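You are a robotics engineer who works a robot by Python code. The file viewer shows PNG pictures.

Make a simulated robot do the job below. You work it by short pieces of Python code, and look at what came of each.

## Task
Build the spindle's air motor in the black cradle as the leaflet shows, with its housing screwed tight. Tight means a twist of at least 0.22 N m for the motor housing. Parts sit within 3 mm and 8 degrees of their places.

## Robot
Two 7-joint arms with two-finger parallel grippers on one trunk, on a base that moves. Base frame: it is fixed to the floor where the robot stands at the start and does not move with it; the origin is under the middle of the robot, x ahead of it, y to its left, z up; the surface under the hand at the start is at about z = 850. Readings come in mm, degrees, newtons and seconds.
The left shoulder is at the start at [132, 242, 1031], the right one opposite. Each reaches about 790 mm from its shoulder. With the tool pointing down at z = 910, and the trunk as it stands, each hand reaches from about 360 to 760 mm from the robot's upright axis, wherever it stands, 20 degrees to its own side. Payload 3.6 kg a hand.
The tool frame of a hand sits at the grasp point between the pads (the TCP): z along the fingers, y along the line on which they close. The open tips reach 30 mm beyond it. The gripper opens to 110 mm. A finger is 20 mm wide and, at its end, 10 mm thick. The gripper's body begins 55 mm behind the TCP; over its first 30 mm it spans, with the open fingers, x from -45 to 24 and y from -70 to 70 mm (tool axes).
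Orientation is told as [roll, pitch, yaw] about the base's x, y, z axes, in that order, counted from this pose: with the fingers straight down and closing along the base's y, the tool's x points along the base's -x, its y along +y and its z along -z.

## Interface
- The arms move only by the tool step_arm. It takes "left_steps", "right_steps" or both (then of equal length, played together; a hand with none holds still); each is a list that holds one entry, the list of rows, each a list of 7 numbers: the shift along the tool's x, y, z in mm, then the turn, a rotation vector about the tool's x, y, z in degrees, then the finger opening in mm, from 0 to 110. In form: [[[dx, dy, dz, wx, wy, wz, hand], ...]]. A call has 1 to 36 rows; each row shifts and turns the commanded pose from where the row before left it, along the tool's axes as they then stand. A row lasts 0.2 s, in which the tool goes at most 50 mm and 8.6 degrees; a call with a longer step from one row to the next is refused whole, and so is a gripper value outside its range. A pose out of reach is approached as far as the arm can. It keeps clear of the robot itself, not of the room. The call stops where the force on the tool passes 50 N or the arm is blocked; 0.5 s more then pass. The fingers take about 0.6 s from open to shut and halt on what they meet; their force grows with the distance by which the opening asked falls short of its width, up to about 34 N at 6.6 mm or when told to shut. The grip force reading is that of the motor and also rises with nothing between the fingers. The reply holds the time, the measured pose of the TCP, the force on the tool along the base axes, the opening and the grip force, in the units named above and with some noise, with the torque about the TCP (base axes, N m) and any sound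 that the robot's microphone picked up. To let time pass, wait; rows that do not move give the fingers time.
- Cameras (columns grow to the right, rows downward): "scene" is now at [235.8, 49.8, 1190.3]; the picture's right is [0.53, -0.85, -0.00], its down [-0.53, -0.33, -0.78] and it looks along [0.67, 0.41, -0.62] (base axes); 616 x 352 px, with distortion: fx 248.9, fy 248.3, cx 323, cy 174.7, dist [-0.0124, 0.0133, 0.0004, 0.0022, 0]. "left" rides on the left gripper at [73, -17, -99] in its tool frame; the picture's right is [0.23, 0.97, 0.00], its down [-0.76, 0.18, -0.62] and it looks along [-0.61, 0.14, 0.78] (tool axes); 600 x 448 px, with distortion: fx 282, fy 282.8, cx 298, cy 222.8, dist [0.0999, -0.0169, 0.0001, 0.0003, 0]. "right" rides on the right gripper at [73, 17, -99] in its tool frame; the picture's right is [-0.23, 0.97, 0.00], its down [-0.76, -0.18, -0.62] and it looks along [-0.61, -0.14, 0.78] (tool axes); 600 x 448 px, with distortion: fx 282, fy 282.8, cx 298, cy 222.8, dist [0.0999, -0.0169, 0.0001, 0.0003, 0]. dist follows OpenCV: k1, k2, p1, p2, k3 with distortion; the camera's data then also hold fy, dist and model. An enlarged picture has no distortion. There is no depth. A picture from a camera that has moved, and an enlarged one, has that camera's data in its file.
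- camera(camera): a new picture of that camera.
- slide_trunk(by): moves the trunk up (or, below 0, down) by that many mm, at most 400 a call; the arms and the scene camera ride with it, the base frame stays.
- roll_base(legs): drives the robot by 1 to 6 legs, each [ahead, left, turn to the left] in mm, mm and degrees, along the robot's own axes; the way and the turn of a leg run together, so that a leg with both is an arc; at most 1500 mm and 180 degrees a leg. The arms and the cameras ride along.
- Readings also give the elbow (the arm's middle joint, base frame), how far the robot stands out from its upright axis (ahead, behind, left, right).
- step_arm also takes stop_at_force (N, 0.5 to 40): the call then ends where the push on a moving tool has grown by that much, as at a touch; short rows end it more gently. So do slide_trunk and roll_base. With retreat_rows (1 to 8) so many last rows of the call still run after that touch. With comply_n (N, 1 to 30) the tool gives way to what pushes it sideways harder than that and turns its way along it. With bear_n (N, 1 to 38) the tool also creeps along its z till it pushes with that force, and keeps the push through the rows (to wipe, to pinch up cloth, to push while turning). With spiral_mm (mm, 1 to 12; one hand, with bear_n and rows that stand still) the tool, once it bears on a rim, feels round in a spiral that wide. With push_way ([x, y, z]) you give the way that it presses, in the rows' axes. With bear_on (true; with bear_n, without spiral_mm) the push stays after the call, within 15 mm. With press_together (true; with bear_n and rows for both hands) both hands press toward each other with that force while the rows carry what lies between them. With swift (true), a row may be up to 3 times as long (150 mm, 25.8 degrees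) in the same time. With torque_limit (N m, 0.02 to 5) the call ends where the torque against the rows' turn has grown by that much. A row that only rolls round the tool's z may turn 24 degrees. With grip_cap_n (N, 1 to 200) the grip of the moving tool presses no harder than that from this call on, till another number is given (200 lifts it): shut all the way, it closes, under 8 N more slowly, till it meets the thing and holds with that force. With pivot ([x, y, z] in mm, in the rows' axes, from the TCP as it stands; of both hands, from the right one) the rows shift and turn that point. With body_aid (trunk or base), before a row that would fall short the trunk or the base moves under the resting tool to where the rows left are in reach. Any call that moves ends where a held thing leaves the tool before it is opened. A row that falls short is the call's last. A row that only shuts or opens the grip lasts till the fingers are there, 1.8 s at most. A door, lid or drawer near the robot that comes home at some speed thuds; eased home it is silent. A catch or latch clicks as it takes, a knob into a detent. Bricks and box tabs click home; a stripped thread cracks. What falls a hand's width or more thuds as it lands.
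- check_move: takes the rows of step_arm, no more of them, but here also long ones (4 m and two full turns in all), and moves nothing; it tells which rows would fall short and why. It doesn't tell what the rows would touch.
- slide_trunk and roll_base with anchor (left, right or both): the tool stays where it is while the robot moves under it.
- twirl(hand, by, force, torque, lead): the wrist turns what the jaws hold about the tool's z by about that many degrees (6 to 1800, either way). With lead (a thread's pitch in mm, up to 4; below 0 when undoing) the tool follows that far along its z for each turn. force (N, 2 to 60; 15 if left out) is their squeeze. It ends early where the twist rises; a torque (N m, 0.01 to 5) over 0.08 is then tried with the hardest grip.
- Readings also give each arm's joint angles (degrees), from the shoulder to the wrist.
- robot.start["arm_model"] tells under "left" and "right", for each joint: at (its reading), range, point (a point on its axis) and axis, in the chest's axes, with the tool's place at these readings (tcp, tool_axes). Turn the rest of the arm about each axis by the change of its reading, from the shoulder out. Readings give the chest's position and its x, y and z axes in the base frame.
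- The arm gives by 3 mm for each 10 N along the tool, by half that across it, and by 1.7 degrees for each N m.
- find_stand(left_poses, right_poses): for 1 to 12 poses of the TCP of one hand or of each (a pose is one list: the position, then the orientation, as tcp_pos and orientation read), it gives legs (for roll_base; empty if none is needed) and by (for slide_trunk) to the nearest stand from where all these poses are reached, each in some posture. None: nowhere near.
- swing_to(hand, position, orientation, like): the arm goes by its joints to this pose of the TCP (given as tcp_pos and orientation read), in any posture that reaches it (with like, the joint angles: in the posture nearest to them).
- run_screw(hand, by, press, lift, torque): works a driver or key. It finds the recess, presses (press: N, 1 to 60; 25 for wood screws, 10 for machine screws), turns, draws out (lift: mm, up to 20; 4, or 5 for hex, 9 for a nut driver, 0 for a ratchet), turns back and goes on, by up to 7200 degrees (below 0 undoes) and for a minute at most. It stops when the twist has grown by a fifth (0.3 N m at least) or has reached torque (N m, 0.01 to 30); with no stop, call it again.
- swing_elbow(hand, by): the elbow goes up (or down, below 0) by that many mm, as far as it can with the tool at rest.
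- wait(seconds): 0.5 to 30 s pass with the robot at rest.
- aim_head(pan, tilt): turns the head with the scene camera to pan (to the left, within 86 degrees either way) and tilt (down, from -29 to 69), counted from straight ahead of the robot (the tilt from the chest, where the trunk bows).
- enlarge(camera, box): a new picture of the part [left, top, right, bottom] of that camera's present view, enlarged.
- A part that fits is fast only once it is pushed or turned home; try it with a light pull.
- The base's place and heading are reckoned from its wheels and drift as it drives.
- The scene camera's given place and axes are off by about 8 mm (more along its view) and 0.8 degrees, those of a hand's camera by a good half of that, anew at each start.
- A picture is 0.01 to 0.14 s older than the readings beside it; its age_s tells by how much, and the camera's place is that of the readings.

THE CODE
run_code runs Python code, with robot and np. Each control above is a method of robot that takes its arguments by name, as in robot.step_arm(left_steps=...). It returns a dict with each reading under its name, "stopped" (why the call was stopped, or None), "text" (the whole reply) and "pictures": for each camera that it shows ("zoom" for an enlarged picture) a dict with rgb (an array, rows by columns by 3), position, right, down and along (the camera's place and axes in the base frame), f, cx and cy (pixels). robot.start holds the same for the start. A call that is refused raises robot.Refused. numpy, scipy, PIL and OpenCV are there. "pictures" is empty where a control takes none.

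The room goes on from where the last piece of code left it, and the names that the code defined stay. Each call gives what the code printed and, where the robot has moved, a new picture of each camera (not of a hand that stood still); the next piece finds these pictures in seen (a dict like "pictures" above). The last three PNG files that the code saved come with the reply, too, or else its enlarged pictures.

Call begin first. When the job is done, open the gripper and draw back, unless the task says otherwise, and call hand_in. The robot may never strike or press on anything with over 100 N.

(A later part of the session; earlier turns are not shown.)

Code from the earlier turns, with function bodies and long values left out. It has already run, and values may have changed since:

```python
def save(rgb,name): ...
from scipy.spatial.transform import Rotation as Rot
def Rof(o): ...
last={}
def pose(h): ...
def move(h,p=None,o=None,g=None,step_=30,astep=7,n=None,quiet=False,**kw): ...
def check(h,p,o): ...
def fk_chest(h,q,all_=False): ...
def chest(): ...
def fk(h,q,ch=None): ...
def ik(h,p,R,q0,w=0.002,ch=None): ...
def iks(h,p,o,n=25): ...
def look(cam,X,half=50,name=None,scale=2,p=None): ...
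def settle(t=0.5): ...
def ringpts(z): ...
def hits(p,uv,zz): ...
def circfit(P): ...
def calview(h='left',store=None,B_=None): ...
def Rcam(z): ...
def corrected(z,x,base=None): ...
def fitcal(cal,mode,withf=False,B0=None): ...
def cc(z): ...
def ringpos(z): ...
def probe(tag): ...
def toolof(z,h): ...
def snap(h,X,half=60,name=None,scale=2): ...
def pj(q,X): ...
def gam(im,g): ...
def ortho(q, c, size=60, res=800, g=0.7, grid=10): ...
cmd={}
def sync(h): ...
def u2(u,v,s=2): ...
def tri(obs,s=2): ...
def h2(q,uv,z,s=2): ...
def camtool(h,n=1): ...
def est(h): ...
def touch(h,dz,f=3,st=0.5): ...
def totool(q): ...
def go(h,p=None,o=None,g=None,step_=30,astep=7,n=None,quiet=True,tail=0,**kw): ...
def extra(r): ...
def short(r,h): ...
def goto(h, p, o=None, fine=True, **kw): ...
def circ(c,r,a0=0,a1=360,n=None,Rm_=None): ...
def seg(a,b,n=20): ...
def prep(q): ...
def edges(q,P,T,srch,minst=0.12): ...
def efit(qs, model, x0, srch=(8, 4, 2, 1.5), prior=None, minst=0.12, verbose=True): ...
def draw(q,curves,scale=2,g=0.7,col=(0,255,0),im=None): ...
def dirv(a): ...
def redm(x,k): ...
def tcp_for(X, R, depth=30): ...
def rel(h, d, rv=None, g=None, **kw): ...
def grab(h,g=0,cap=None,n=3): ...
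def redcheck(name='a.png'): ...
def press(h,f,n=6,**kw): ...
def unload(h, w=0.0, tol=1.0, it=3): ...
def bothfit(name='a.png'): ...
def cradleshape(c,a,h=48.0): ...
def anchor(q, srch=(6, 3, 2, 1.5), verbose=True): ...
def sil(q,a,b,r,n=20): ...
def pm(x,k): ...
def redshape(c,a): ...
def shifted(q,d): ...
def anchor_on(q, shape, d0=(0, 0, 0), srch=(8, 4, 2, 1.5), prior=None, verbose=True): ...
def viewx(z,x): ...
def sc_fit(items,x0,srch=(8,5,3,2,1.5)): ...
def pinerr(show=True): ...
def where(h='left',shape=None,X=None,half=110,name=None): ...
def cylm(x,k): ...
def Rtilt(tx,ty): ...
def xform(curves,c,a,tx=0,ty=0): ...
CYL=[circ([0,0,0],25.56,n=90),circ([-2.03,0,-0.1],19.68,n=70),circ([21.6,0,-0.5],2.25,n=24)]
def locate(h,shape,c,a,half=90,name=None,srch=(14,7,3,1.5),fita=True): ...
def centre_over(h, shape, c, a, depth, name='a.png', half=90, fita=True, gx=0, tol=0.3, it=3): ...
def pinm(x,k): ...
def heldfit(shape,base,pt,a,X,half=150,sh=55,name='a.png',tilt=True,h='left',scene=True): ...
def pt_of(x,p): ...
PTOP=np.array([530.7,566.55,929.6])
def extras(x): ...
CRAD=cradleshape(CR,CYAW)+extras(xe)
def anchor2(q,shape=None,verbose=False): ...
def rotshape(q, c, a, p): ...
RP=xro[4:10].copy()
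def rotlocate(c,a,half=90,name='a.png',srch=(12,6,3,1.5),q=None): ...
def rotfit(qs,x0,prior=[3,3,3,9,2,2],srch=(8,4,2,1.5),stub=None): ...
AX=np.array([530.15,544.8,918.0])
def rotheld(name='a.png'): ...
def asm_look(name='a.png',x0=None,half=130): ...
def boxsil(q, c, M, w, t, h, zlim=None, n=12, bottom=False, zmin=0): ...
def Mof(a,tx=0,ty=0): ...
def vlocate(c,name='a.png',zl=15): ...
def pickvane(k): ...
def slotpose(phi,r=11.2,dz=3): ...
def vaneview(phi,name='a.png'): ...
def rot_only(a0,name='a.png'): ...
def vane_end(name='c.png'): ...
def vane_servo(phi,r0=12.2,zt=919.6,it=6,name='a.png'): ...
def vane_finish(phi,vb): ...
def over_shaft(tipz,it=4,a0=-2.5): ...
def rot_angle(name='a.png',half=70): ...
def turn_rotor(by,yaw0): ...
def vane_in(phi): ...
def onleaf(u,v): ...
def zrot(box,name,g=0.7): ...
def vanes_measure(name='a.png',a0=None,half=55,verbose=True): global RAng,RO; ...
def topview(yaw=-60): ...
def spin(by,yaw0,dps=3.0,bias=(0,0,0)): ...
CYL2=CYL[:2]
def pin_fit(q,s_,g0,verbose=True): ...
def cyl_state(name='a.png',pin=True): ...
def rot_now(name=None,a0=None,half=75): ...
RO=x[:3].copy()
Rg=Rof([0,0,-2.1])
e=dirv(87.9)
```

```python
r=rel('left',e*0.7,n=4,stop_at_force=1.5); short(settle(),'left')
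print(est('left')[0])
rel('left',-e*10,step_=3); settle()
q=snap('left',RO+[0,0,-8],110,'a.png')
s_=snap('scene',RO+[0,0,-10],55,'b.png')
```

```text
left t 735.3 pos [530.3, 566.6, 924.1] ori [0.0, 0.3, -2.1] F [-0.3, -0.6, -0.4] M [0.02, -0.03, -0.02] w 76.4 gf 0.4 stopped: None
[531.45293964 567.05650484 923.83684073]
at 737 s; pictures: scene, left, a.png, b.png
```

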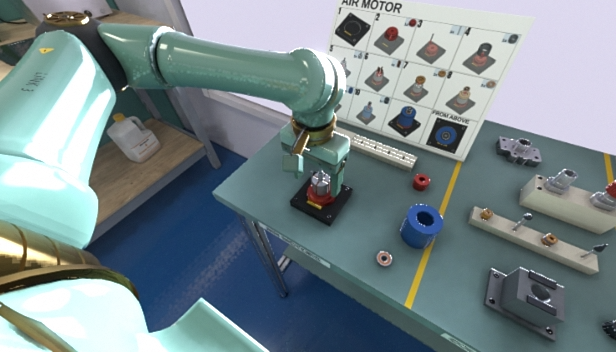

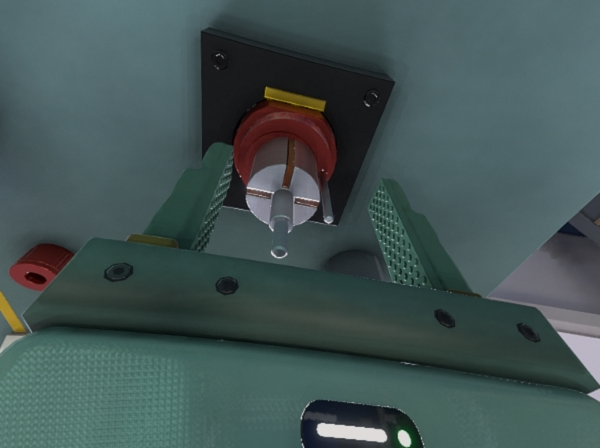

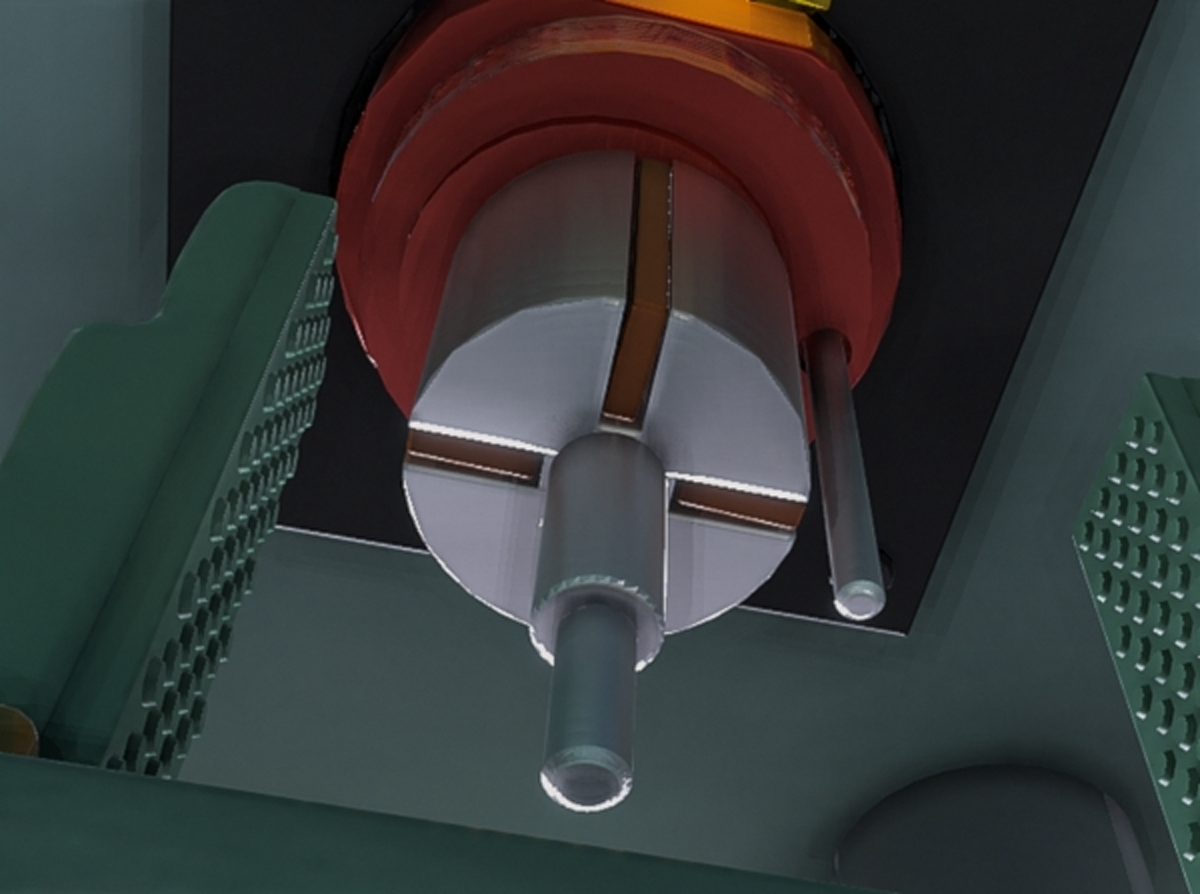

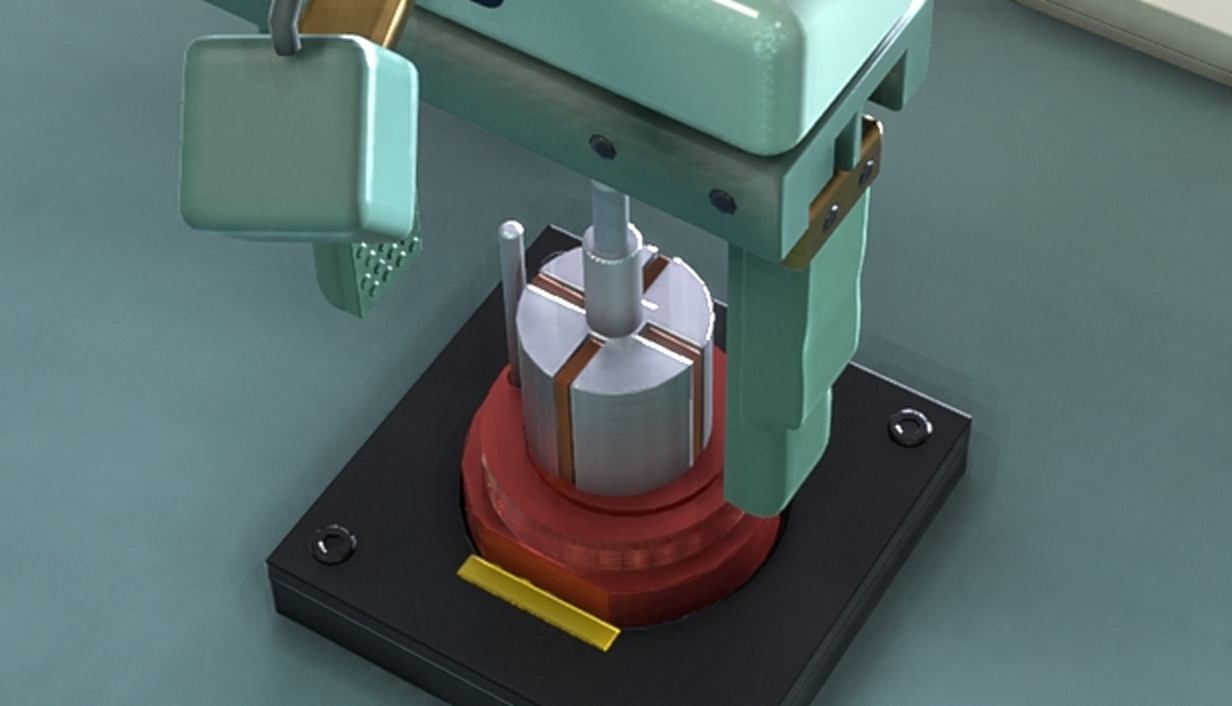

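```python
rel('left',[0,0,78],step_=15)
Rg=Rof([0,0,-41])
go('left',np.r_[RO[:2],1002]-Rg@[20,-6,0],Rg,g=80,step_=15); settle()
q=anchor2(snap('left',AX+[0,0,-10],130),verbose=True); s_=anchor2(snap('scene',AX+[0,0,0],50),verbose=True)
xr=efit([q,s_],lambda x,k:rotshape([q,s_][k],x[:3],x[3],RP),np.r_[AX,-2],srch=(5,3,2,1.5))
xp,m=pin_fit(q,s_,PTOP)
save(draw(q,rotshape(q,xr[:3],xr[3],RP)+CRAD+m(xp,0)),'a.png')
save(draw(s_,rotshape(s_,xr[:3],xr[3],RP)+CRAD+m(xp,1)),'b.png')
d=xp-xr[:3]; print(np.hypot(*d[:2]),np.degrees(np.arctan2(d[1],d[0])))
```

```text
anchor [0.68 0.25 1.3 ] 134
anchor [ 0.74  0.28 -0.86] 77
fit [530.06 545.58 917.78  -2.08] n 448 / 464 med 0.25
fit [531.07 566.82 928.18] n 88 / 88 med 0.19
21.26111513061519 87.29007750626972
at 741 s; pictures: scene, left, a.png, b.png
```

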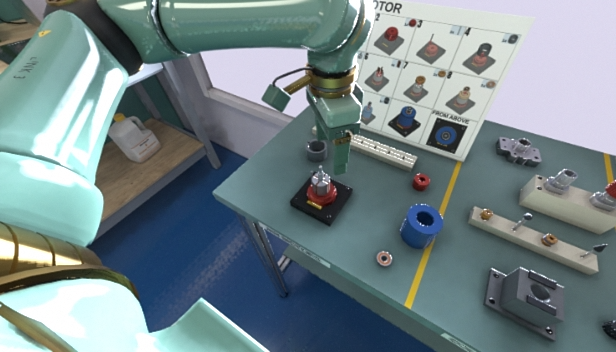

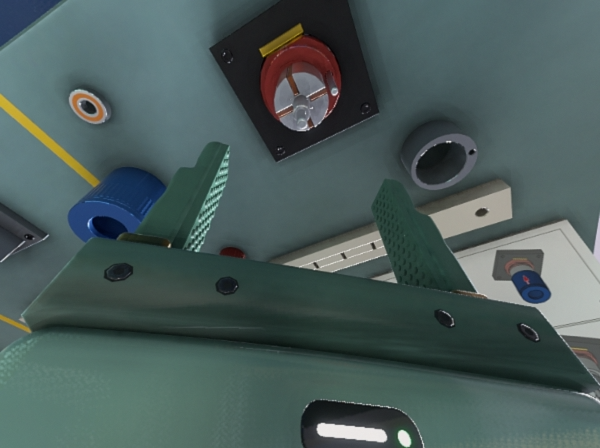

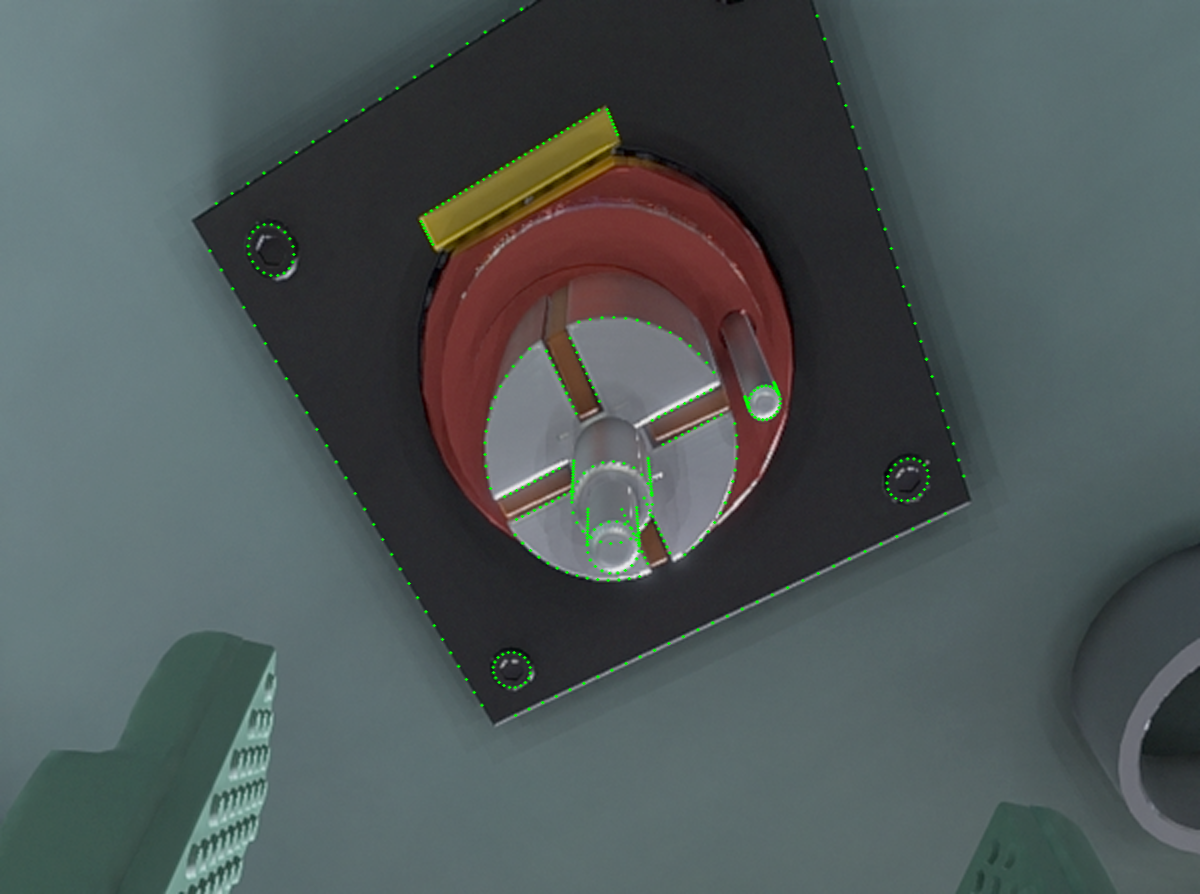

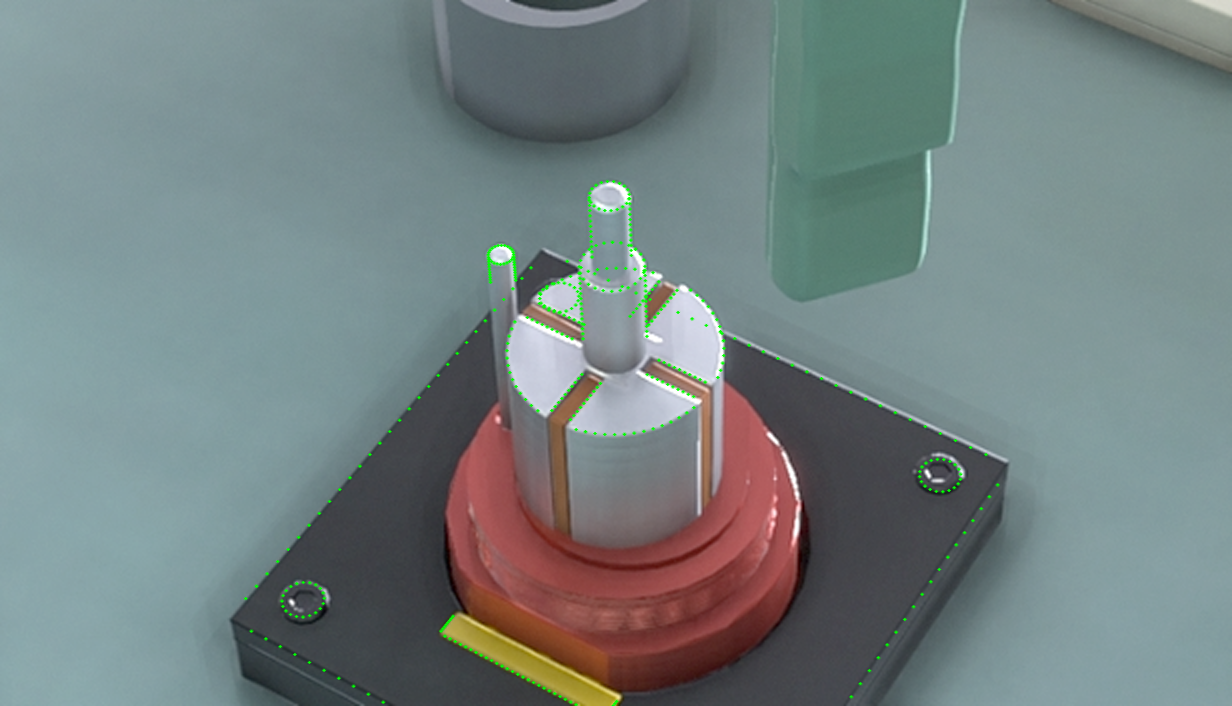

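```python
RO=xr[:3].copy(); PTOP=xp.copy()
Rg=Rof([0,0,-41])
CY=np.array([640,622.5,882.5])
go('left',np.r_[CY[:2],1000],Rg,g=76,step_=25)
goto('left',tcp_for(CY,Rg,45),Rg,step_=20)
x,P,R=centre_over('left',CYL,CY,87,40,half=110)
```

```text
fit [640.62 624.09 881.63  87.83] n 183 / 184 med 0.29
 tool [640.29 622.23 925.98] [  0.26  -0.39 -40.57] rel [ 1.26  1.42 44.35]
fit [640.62 623.63 883.97  87.83] n 183 / 184 med 0.3
 tool [640.31 622.98 923.44] [  0.24  -0.44 -40.63] rel [ 0.49  0.54 39.47]
fit [640.73 624.45 884.02  87.97] n 183 / 184 med 0.3
 tool [640.98 623.87 925.06] [  0.12  -0.41 -40.55] rel [ 0.86  0.2  41.03]
 left-over [-0.88  0.29 -1.04]
at 747 s; pictures: scene, left, a.png
```

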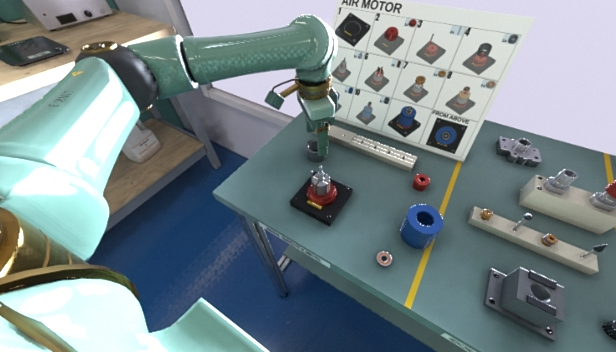

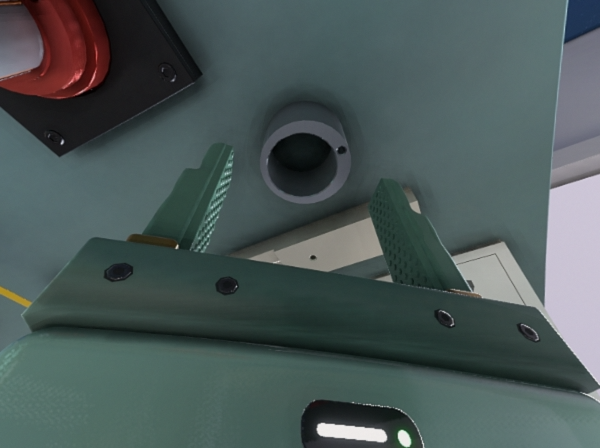

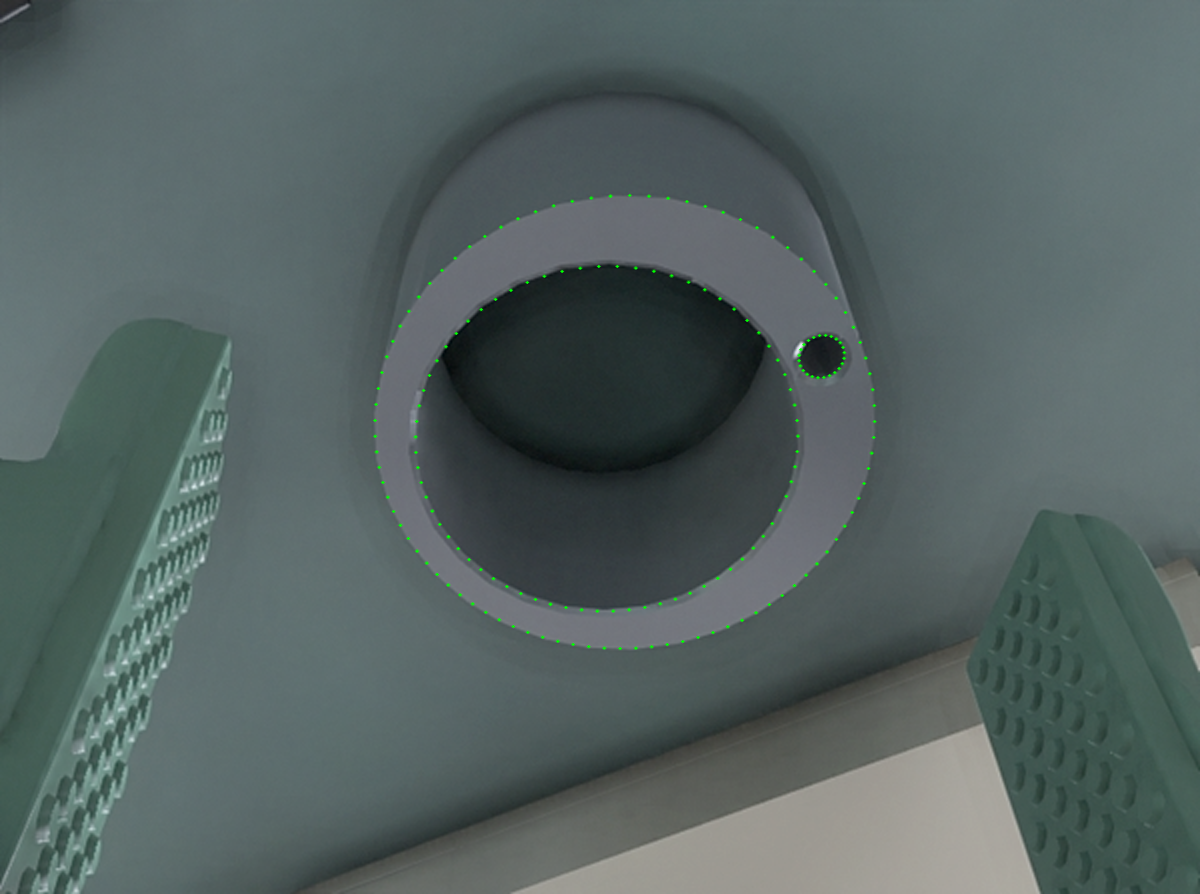

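```python
rel('left',[-0.4,0.2,-30],step_=8); settle()
x,P,R=centre_over('left',CYL,[640.7,624,883],87.9,11,half=130,tol=0.5,it=2)
grab('left',56,n=1); grab('left',0,cap=20)
short(settle(),'left')
x,P,R,q=locate('left',CYL,x[:3],x[3],130,'a.png')
```

```text
fit [639.28 624.09 883.78  87.95] n 182 / 184 med 0.32
 tool [640.17 623.16 894.88] [  0.21  -0.41 -40.57] rel [ 1.36  0.09 11.09]
fit [640.03 623.7  882.53  87.84] n 183 / 184 med 0.3
 tool [638.64 623.63 893.05] [  0.25  -0.37 -40.59] rel [-0.94  0.92 10.53]
 left-over [ 0.95 -0.33  0.48]
left t 750.7 pos [639.3, 624.3, 893.8] ori [0.3, -0.5, -40.6] F [1.3, 0.2, 1.3] M [0.02, 0.02, -0.02] w 56.2 gf 0.1 stopped: None
left t 751.7 pos [639.7, 624.2, 893.6] ori [0.2, -0.5, -40.6] F [-0.3, 0.2, 0.0] M [-0.01, 0.0, -0.02] w 50.5 gf 19.2 stopped: None
left t 752.2 pos [639.7, 624.2, 893.6] ori [0.1, -0.3, -40.6] F [-0.5, -0.2, -1.0] M [0.0, 0.0, -0.01] w 50.5 gf 18.3 stopped: None
fit [639.61 624.61 882.66  87.87] n 182 / 184 med 0.35
 tool [638.82 624.58 893.51] [  0.17  -0.28 -40.46] rel [-0.53  0.51 10.85]
at 752 s; pictures: scene, left, a.png
```

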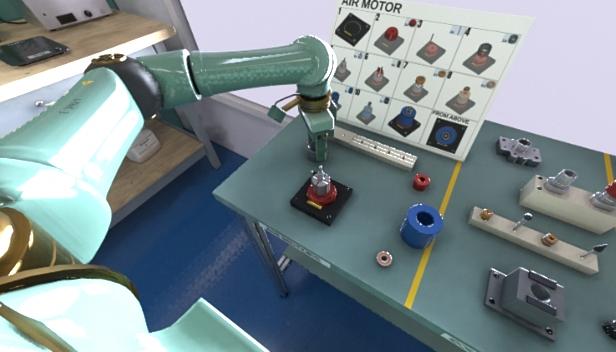

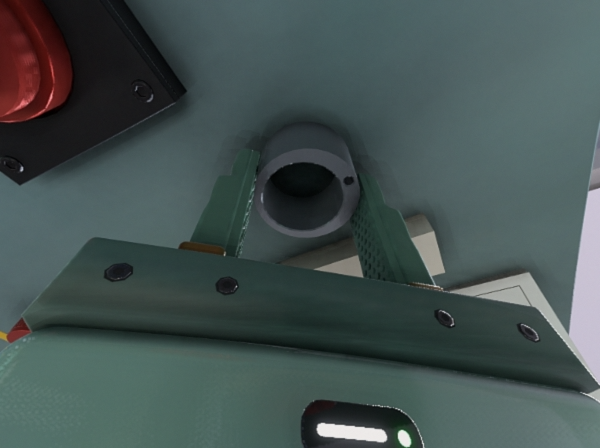

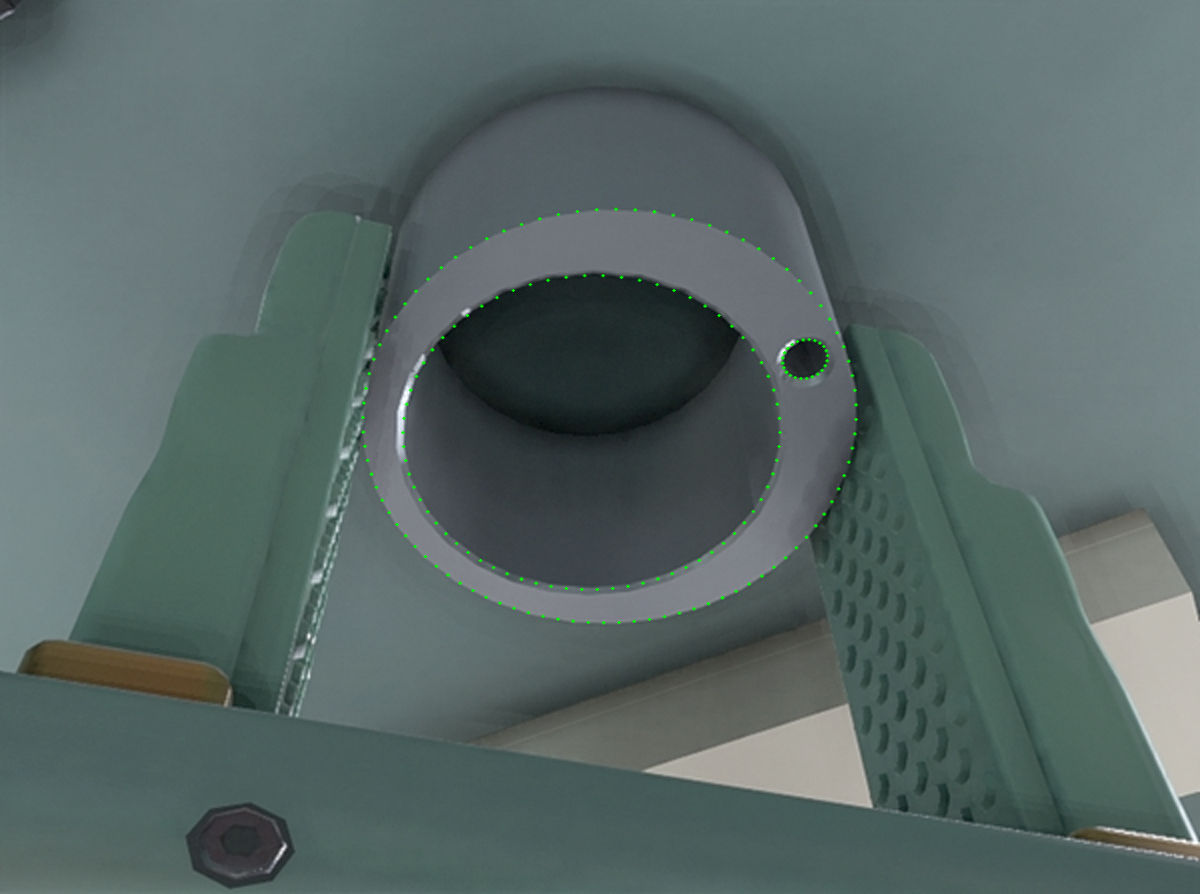

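```python
pt=R.T@(x[:3]-P)
rel('left',[0,0,15],step_=5); rel('left',[0,0,100],step_=25)
Rg=cmd['left'][1]
Rg=Rot.from_euler('z',87.3-87.87,degrees=True).as_matrix()@Rg
TG=np.array([530.06,545.4,997])
goto('left',TG-Rg@pt,Rg,step_=25)
x,qs=heldfit(CYL2,CRAD,pt,87.3,[530,545,935],half=200,sh=70,name='a.png')
print([ (c[0].mean(0).round(1), np.linalg.norm(c[0]-c[0].mean(0),axis=1).mean().round(2),len(c[0])) for c in CYL2])
```

```text
fit [530.03 545.1  995.04  82.04  -0.13   0.92] n 156 / 160 med 0.25
fit [530.12 545.04 994.77  82.03   0.06   0.39] n 245 / 320 med 0.34
 in tool [-0.8   0.6  11.37] tool ori [ -0.27   0.34 -41.61]
[(array([-0.,  0.,  0.]), np.float64(25.56), 90), (array([-2. ,  0. , -0.1]), np.float64(19.68), 70)]
at 758 s; pictures: scene, left, a.png
```

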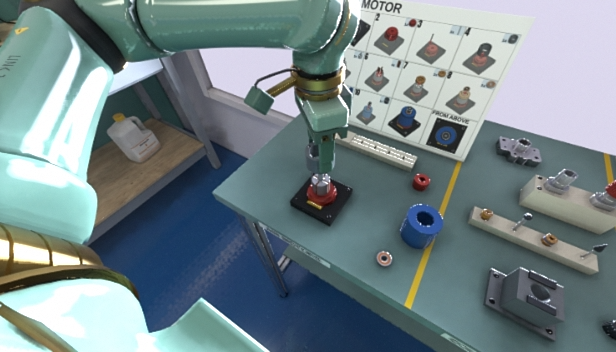

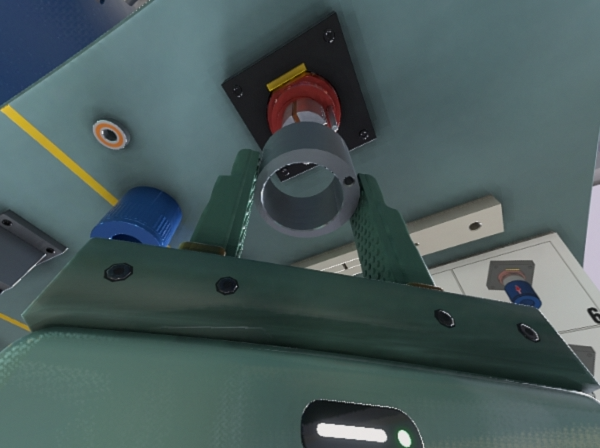

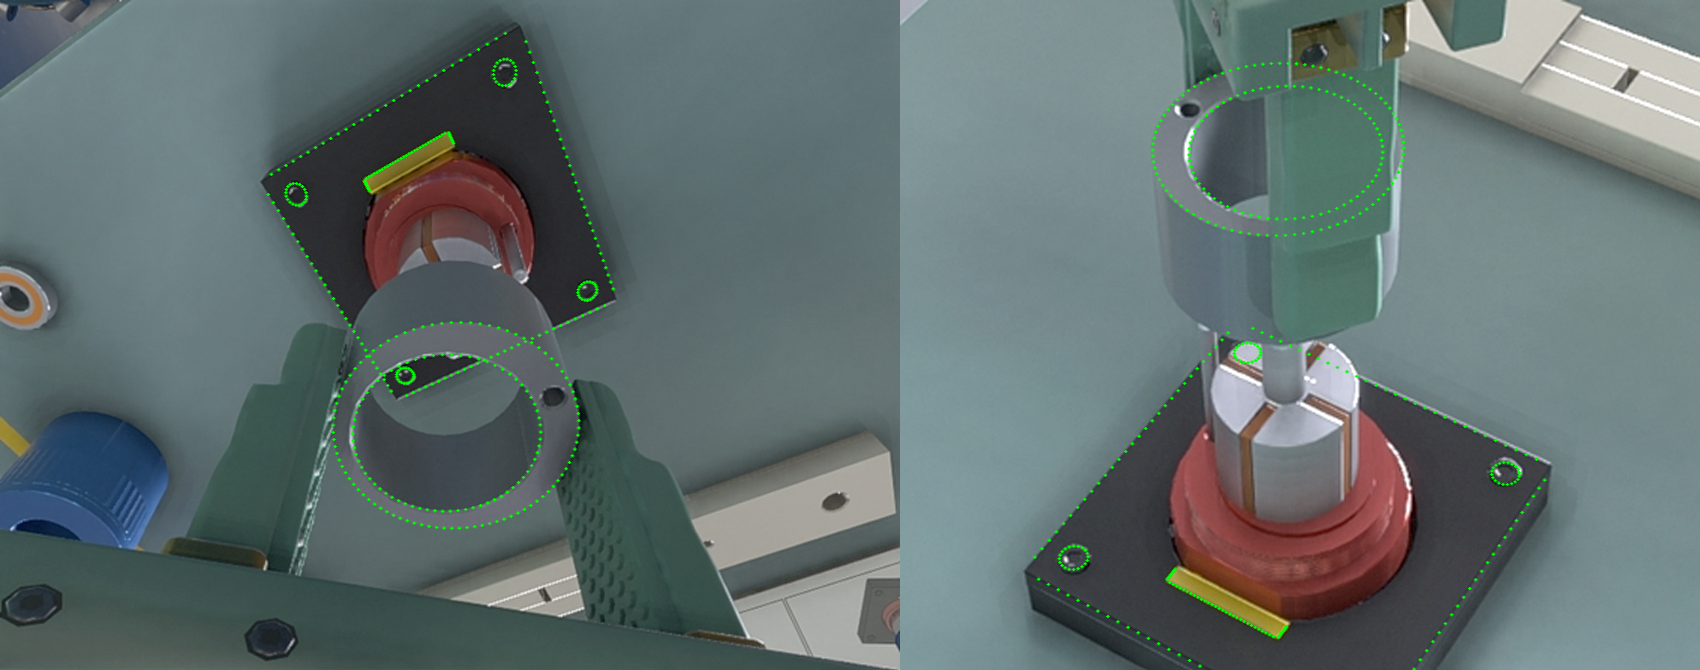

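```python
rel('left',[0,0,-32.5],step_=6); settle()
x,qs=heldfit(CYL,CRAD,pt,87,[530,545,925],half=170,sh=60,name='a.png')
print('hole bottom',pt_of(x,[21.6,0,-31]).round(2),'pin',PTOP.round(2),'centre bottom',pt_of(x,[0,0,-31]).round(2),RO.round(2))
```

```text
fit [529.31 545.48 962.94  86.63  -0.06   0.84] n 184 / 184 med 0.26
fit [529.32 545.48 962.8   86.77   0.04   0.49] n 297 / 368 med 0.38
 in tool [-0.61  0.55 11.11] tool ori [ -0.28   0.39 -41.48]
hole bottom [530.28 567.06 931.8 ] pin [531.07 566.82 928.18] centre bottom [529.06 545.5  931.8 ] [530.06 545.58 917.78]
at 760 s; pictures: scene, left, a.png
```

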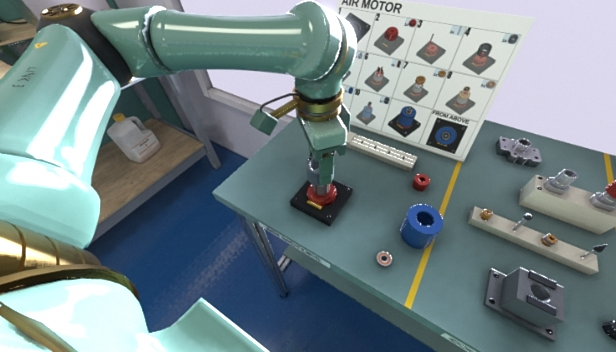

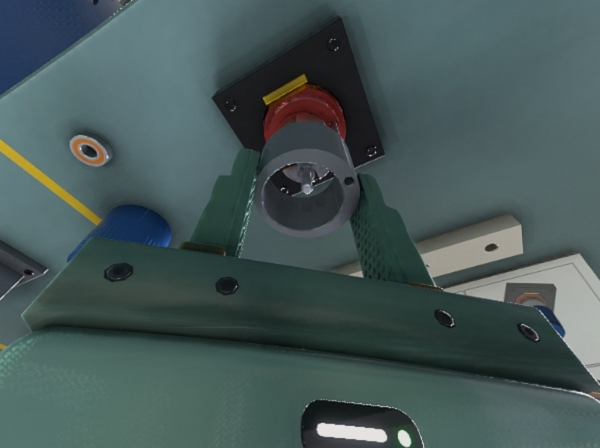

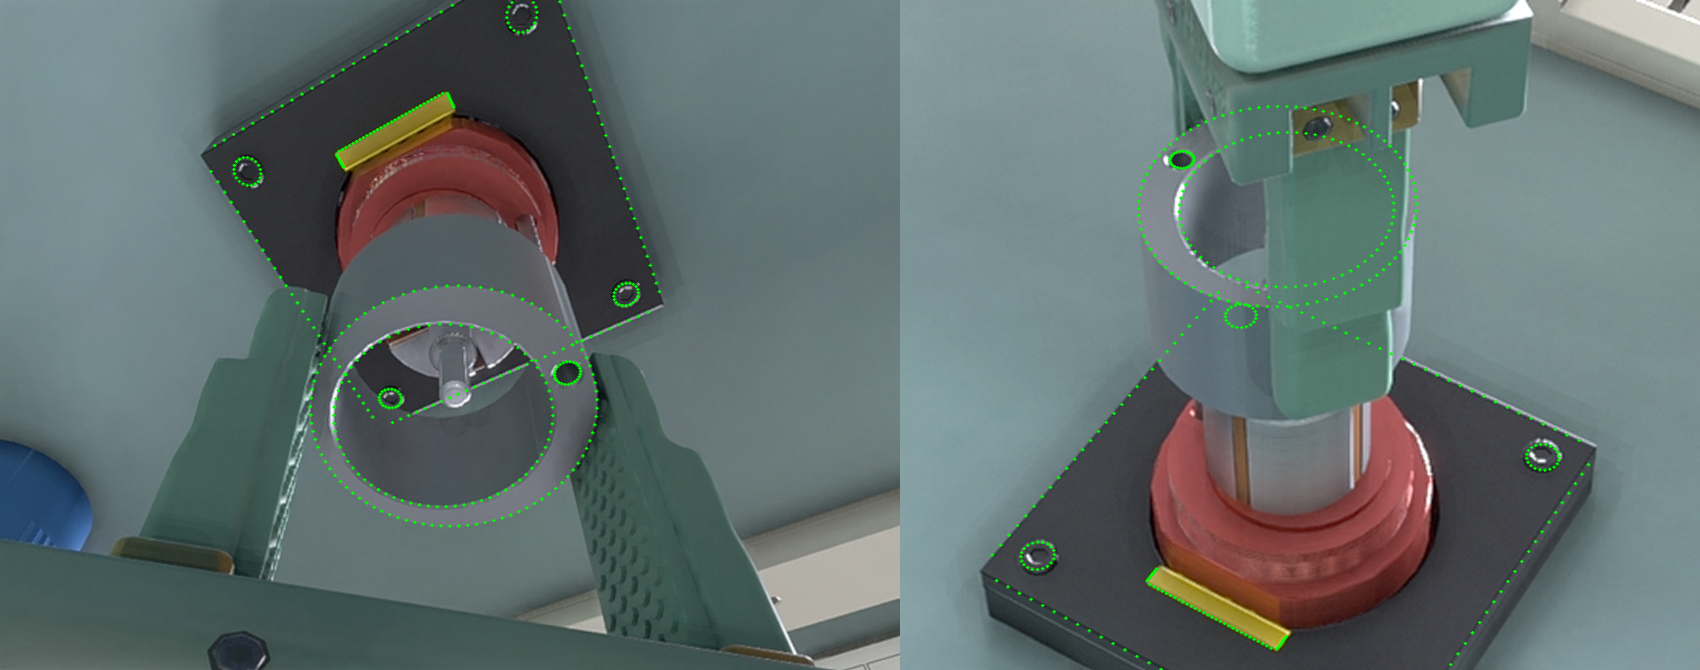

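```python
def turn_about(h,X,rv,d=(0,0,0),**kw):
    p,R=cmd[h]; M=Rot.from_rotvec(rv,degrees=True).as_matrix(); X=np.array(X,float)
    return go(h,X+M@(p-X)+np.array(d,float),M@R,**kw)
turn_about('left',[530,545.5,932],[0,-0.5,0.4],[0.9,-0.05,-1],n=3); settle()
x,qs=heldfit(CYL,CRAD,pt,87,[530,545,925],half=170,sh=60,name=None)
hb=pt_of(x,[21.6,0,-31]); print('hole bottom',hb.round(2),'pin',PTOP.round(2),'centre bottom',pt_of(x,[0,0,-31]).round(2),RO.round(2))
```

```text
fit [529.21 545.27 963.14  87.16  -0.26   0.16] n 181 / 184 med 0.24
fit [529.38 545.21 962.73  87.13  -0.31  -0.43] n 297 / 368 med 0.34
 in tool [-0.75  0.57 11.33] tool ori [  0.02  -0.32 -41.04]
hole bottom [530.7  566.62 931.62] pin [531.07 566.82 928.18] centre bottom [529.61 545.04 931.73] [530.06 545.58 917.78]
at 761 s; pictures: scene, 1443_zoom.png, 1445_zoom.png
```

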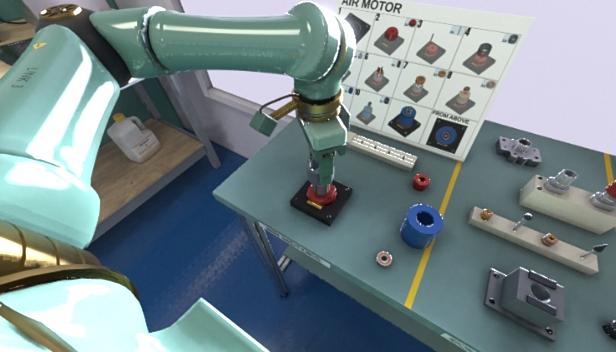

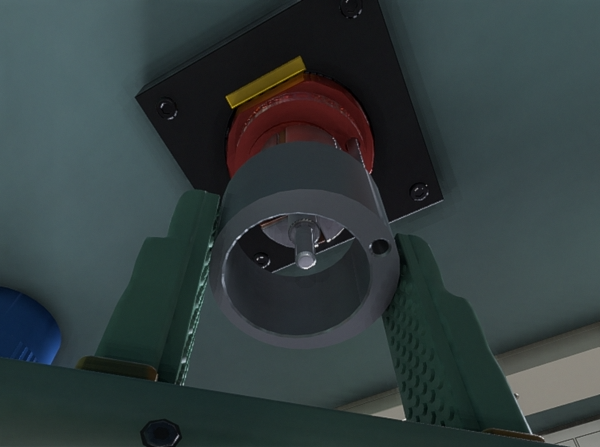

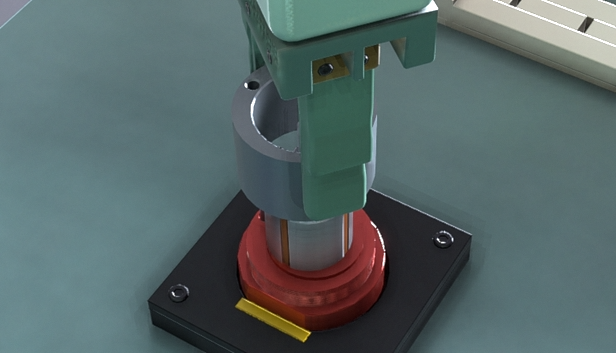

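```python
rel('left',[0.35,0.3,-0.5],n=2)
r=touch('left',10,3,0.5); short(settle(),'left')
x,qs=heldfit(CYL,CRAD,pt,87,[530,545,920],half=170,sh=60,name='a.png')
hb=pt_of(x,[21.6,0,-31]); print('hole bottom',hb.round(2),'pin',PTOP.round(2),'centre bottom',pt_of(x,[0,0,-31]).round(2),RO.round(2))
```

```text
left t 767.0 pos [530.1, 545.9, 964.0] ori [0.1, -0.2, -40.9] F [0.7, -0.9, -2.1] M [-0.02, 0.01, 0.04] w 50.5 gf 19.0 stopped: None
fit [529.71 545.66 951.77  87.05  -0.28   0.05] n 181 / 184 med 0.25
fit [529.68 545.67 951.75  87.19  -0.14  -0.12] n 298 / 368 med 0.3
 in tool [-0.58  0.51 11.02] tool ori [  0.05  -0.3  -40.97]
hole bottom [530.8  567.16 920.7 ] pin [531.07 566.82 928.18] centre bottom [529.74 545.59 920.75] [530.06 545.58 917.78]
at 767 s; pictures: scene, left, a.png
```

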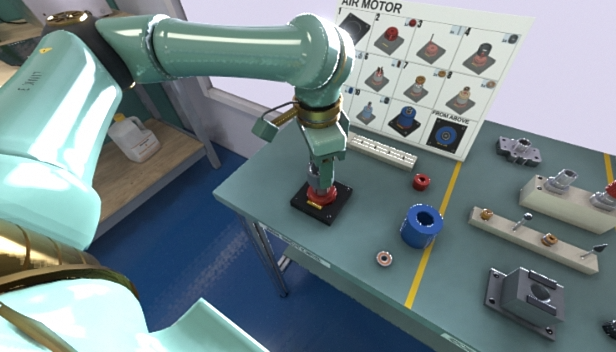

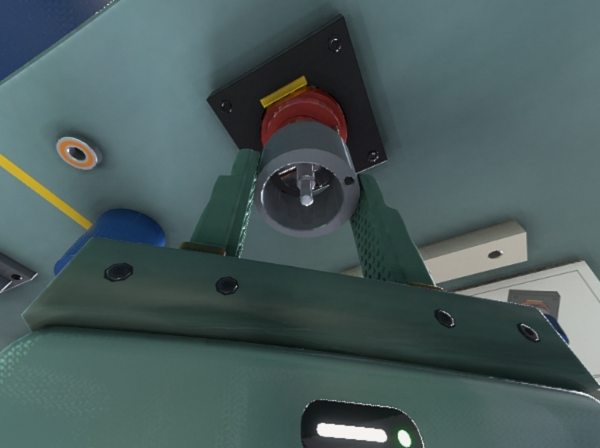

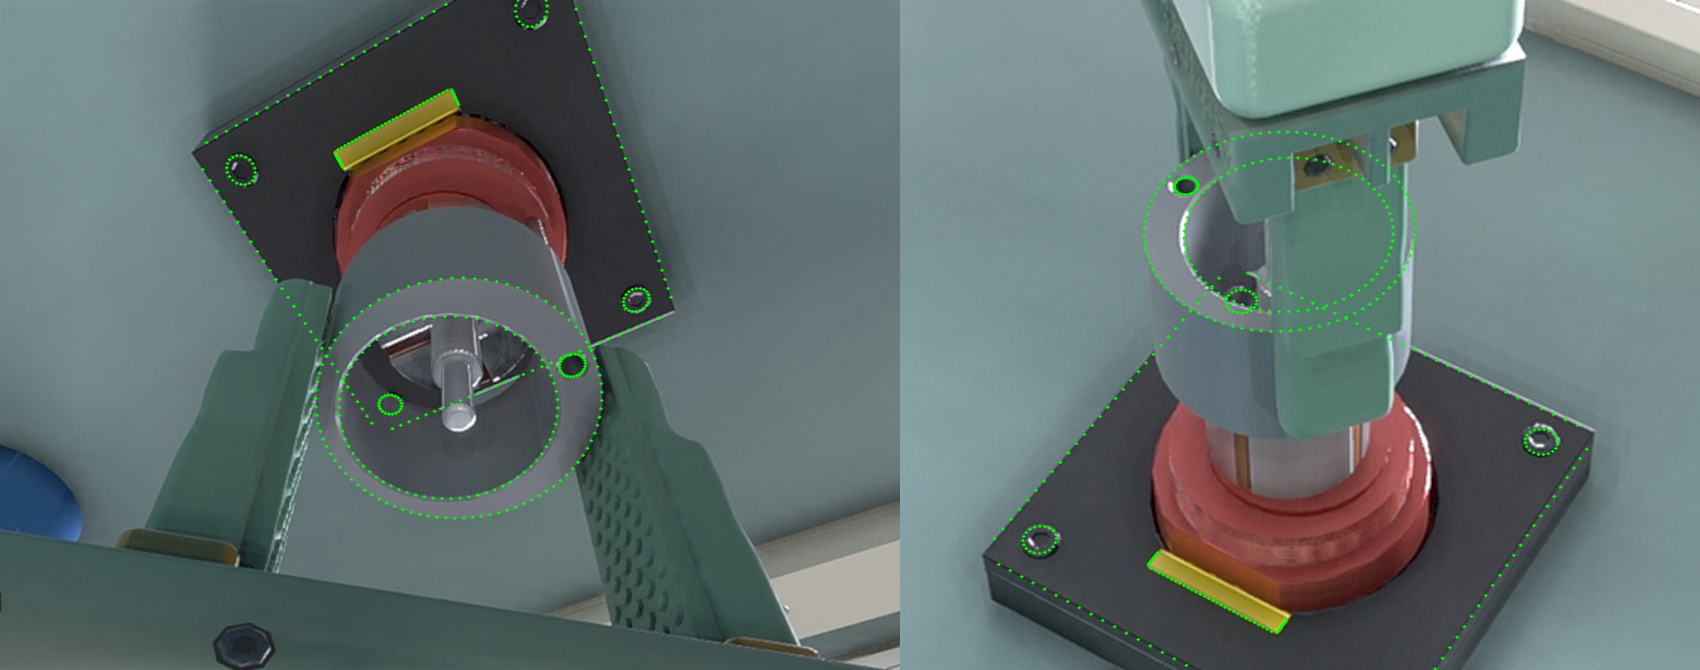

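```python
rel('left',[0.15,-0.05,0],n=1)
r=touch('left',10,3,0.5); short(settle(),'left')
if not r.get('stopped'):
    r=touch('left',18,3,0.8); short(settle(),'left')
x,qs=heldfit(CYL,CRAD,pt,87,[530,545,910],half=170,sh=60,name='a.png')
hb=pt_of(x,[21.6,0,-31]); print('hole bottom',hb.round(2),'pin',PTOP.round(2),'centre bottom',pt_of(x,[0,0,-31]).round(2),RO.round(2))
```

```text
left t 772.2 pos [529.9, 547.1, 954.4] ori [0.0, -0.2, -41.1] F [0.2, -0.5, -1.0] M [0.02, -0.01, -0.01] w 50.5 gf 18.8 stopped: None
left t 777.5 pos [530.0, 547.4, 935.9] ori [0.1, -0.3, -41.1] F [0.0, -0.3, -1.9] M [-0.01, -0.04, -0.01] w 50.5 gf 19.3 stopped: None
fit [530.16 545.98 923.79  81.63  -0.37   0.14] n 175 / 184 med 0.27
fit [530.07 546.01 923.91  81.74  -0.28   0.17] n 296 / 368 med 0.33
 in tool [-0.58  0.53 10.9 ] tool ori [  0.03  -0.33 -41.  ]
hole bottom [533.08 567.23 892.8 ] pin [531.07 566.82 928.18] centre bottom [529.98 545.86 892.91] [530.06 545.58 917.78]
at 778 s; pictures: scene, left, a.png
```

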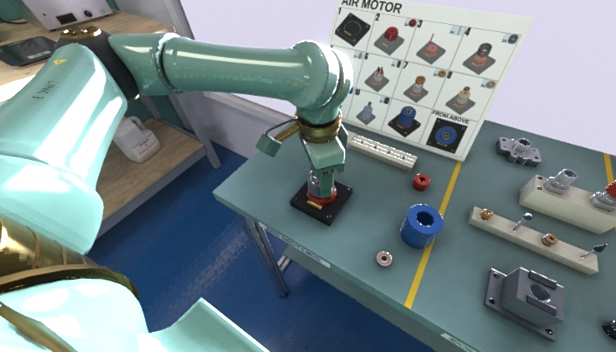

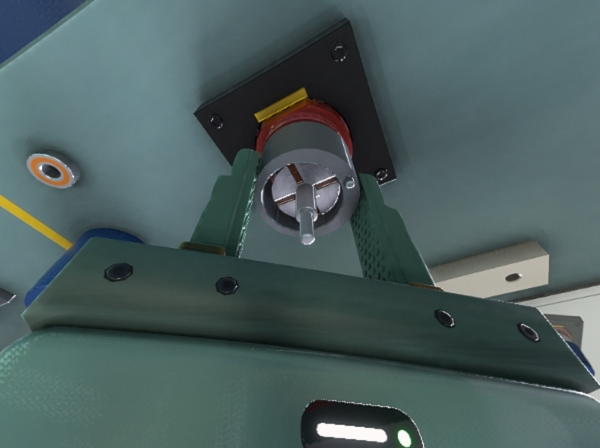

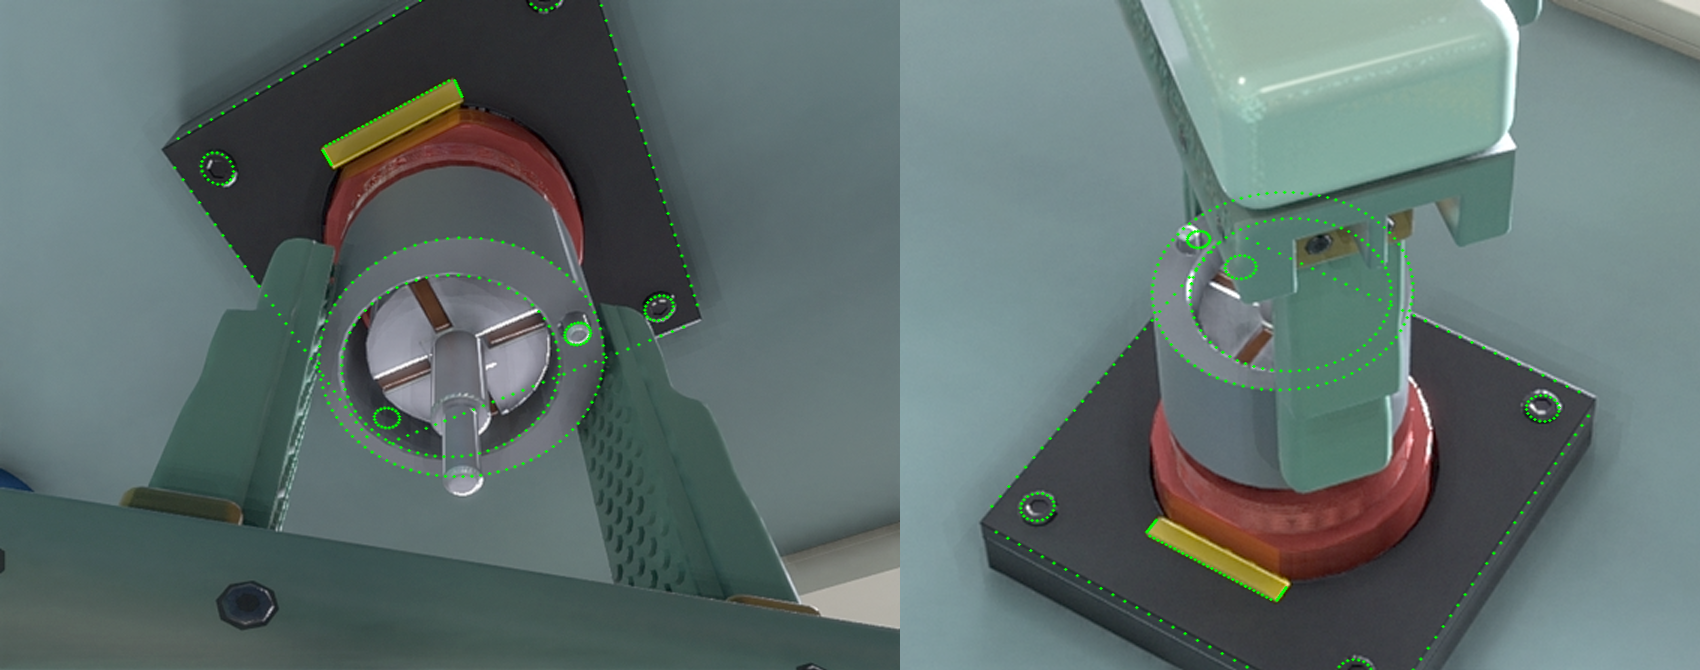

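```python
rel('left',[0.0,-0.3,-0.5],n=1)
r=touch('left',9,5,0.4); short(settle(),'left')
x,qs=heldfit(CYL2,CRAD,pt,87,[530,545,910],half=170,sh=60,name='a.png')
```

```text
left t 782.4 pos [529.5, 545.8, 930.0] ori [0.0, -0.3, -41.1] F [1.1, -0.4, -0.4] M [0.01, -0.06, -0.02] w 50.5 gf 18.9 stopped: stopped in row 19 (left hand): the force on the tool changed by as muc
left t 782.9 pos [529.5, 545.8, 930.0] ori [0.0, -0.3, -41.1] F [1.5, -1.8, -1.6] M [-0.05, -0.08, -0.02] w 50.5 gf 18.3 stopped: None
fit [530.44 545.61 917.79  82.34  -0.31   0.19] n 145 / 160 med 0.21
fit [530.11 545.76 918.21  84.93   0.01   0.1 ] n 247 / 320 med 0.35
 in tool [-0.35  0.45 10.62] tool ori [ -0.07  -0.28 -41.  ]
at 783 s; pictures: scene, left, a.png
```

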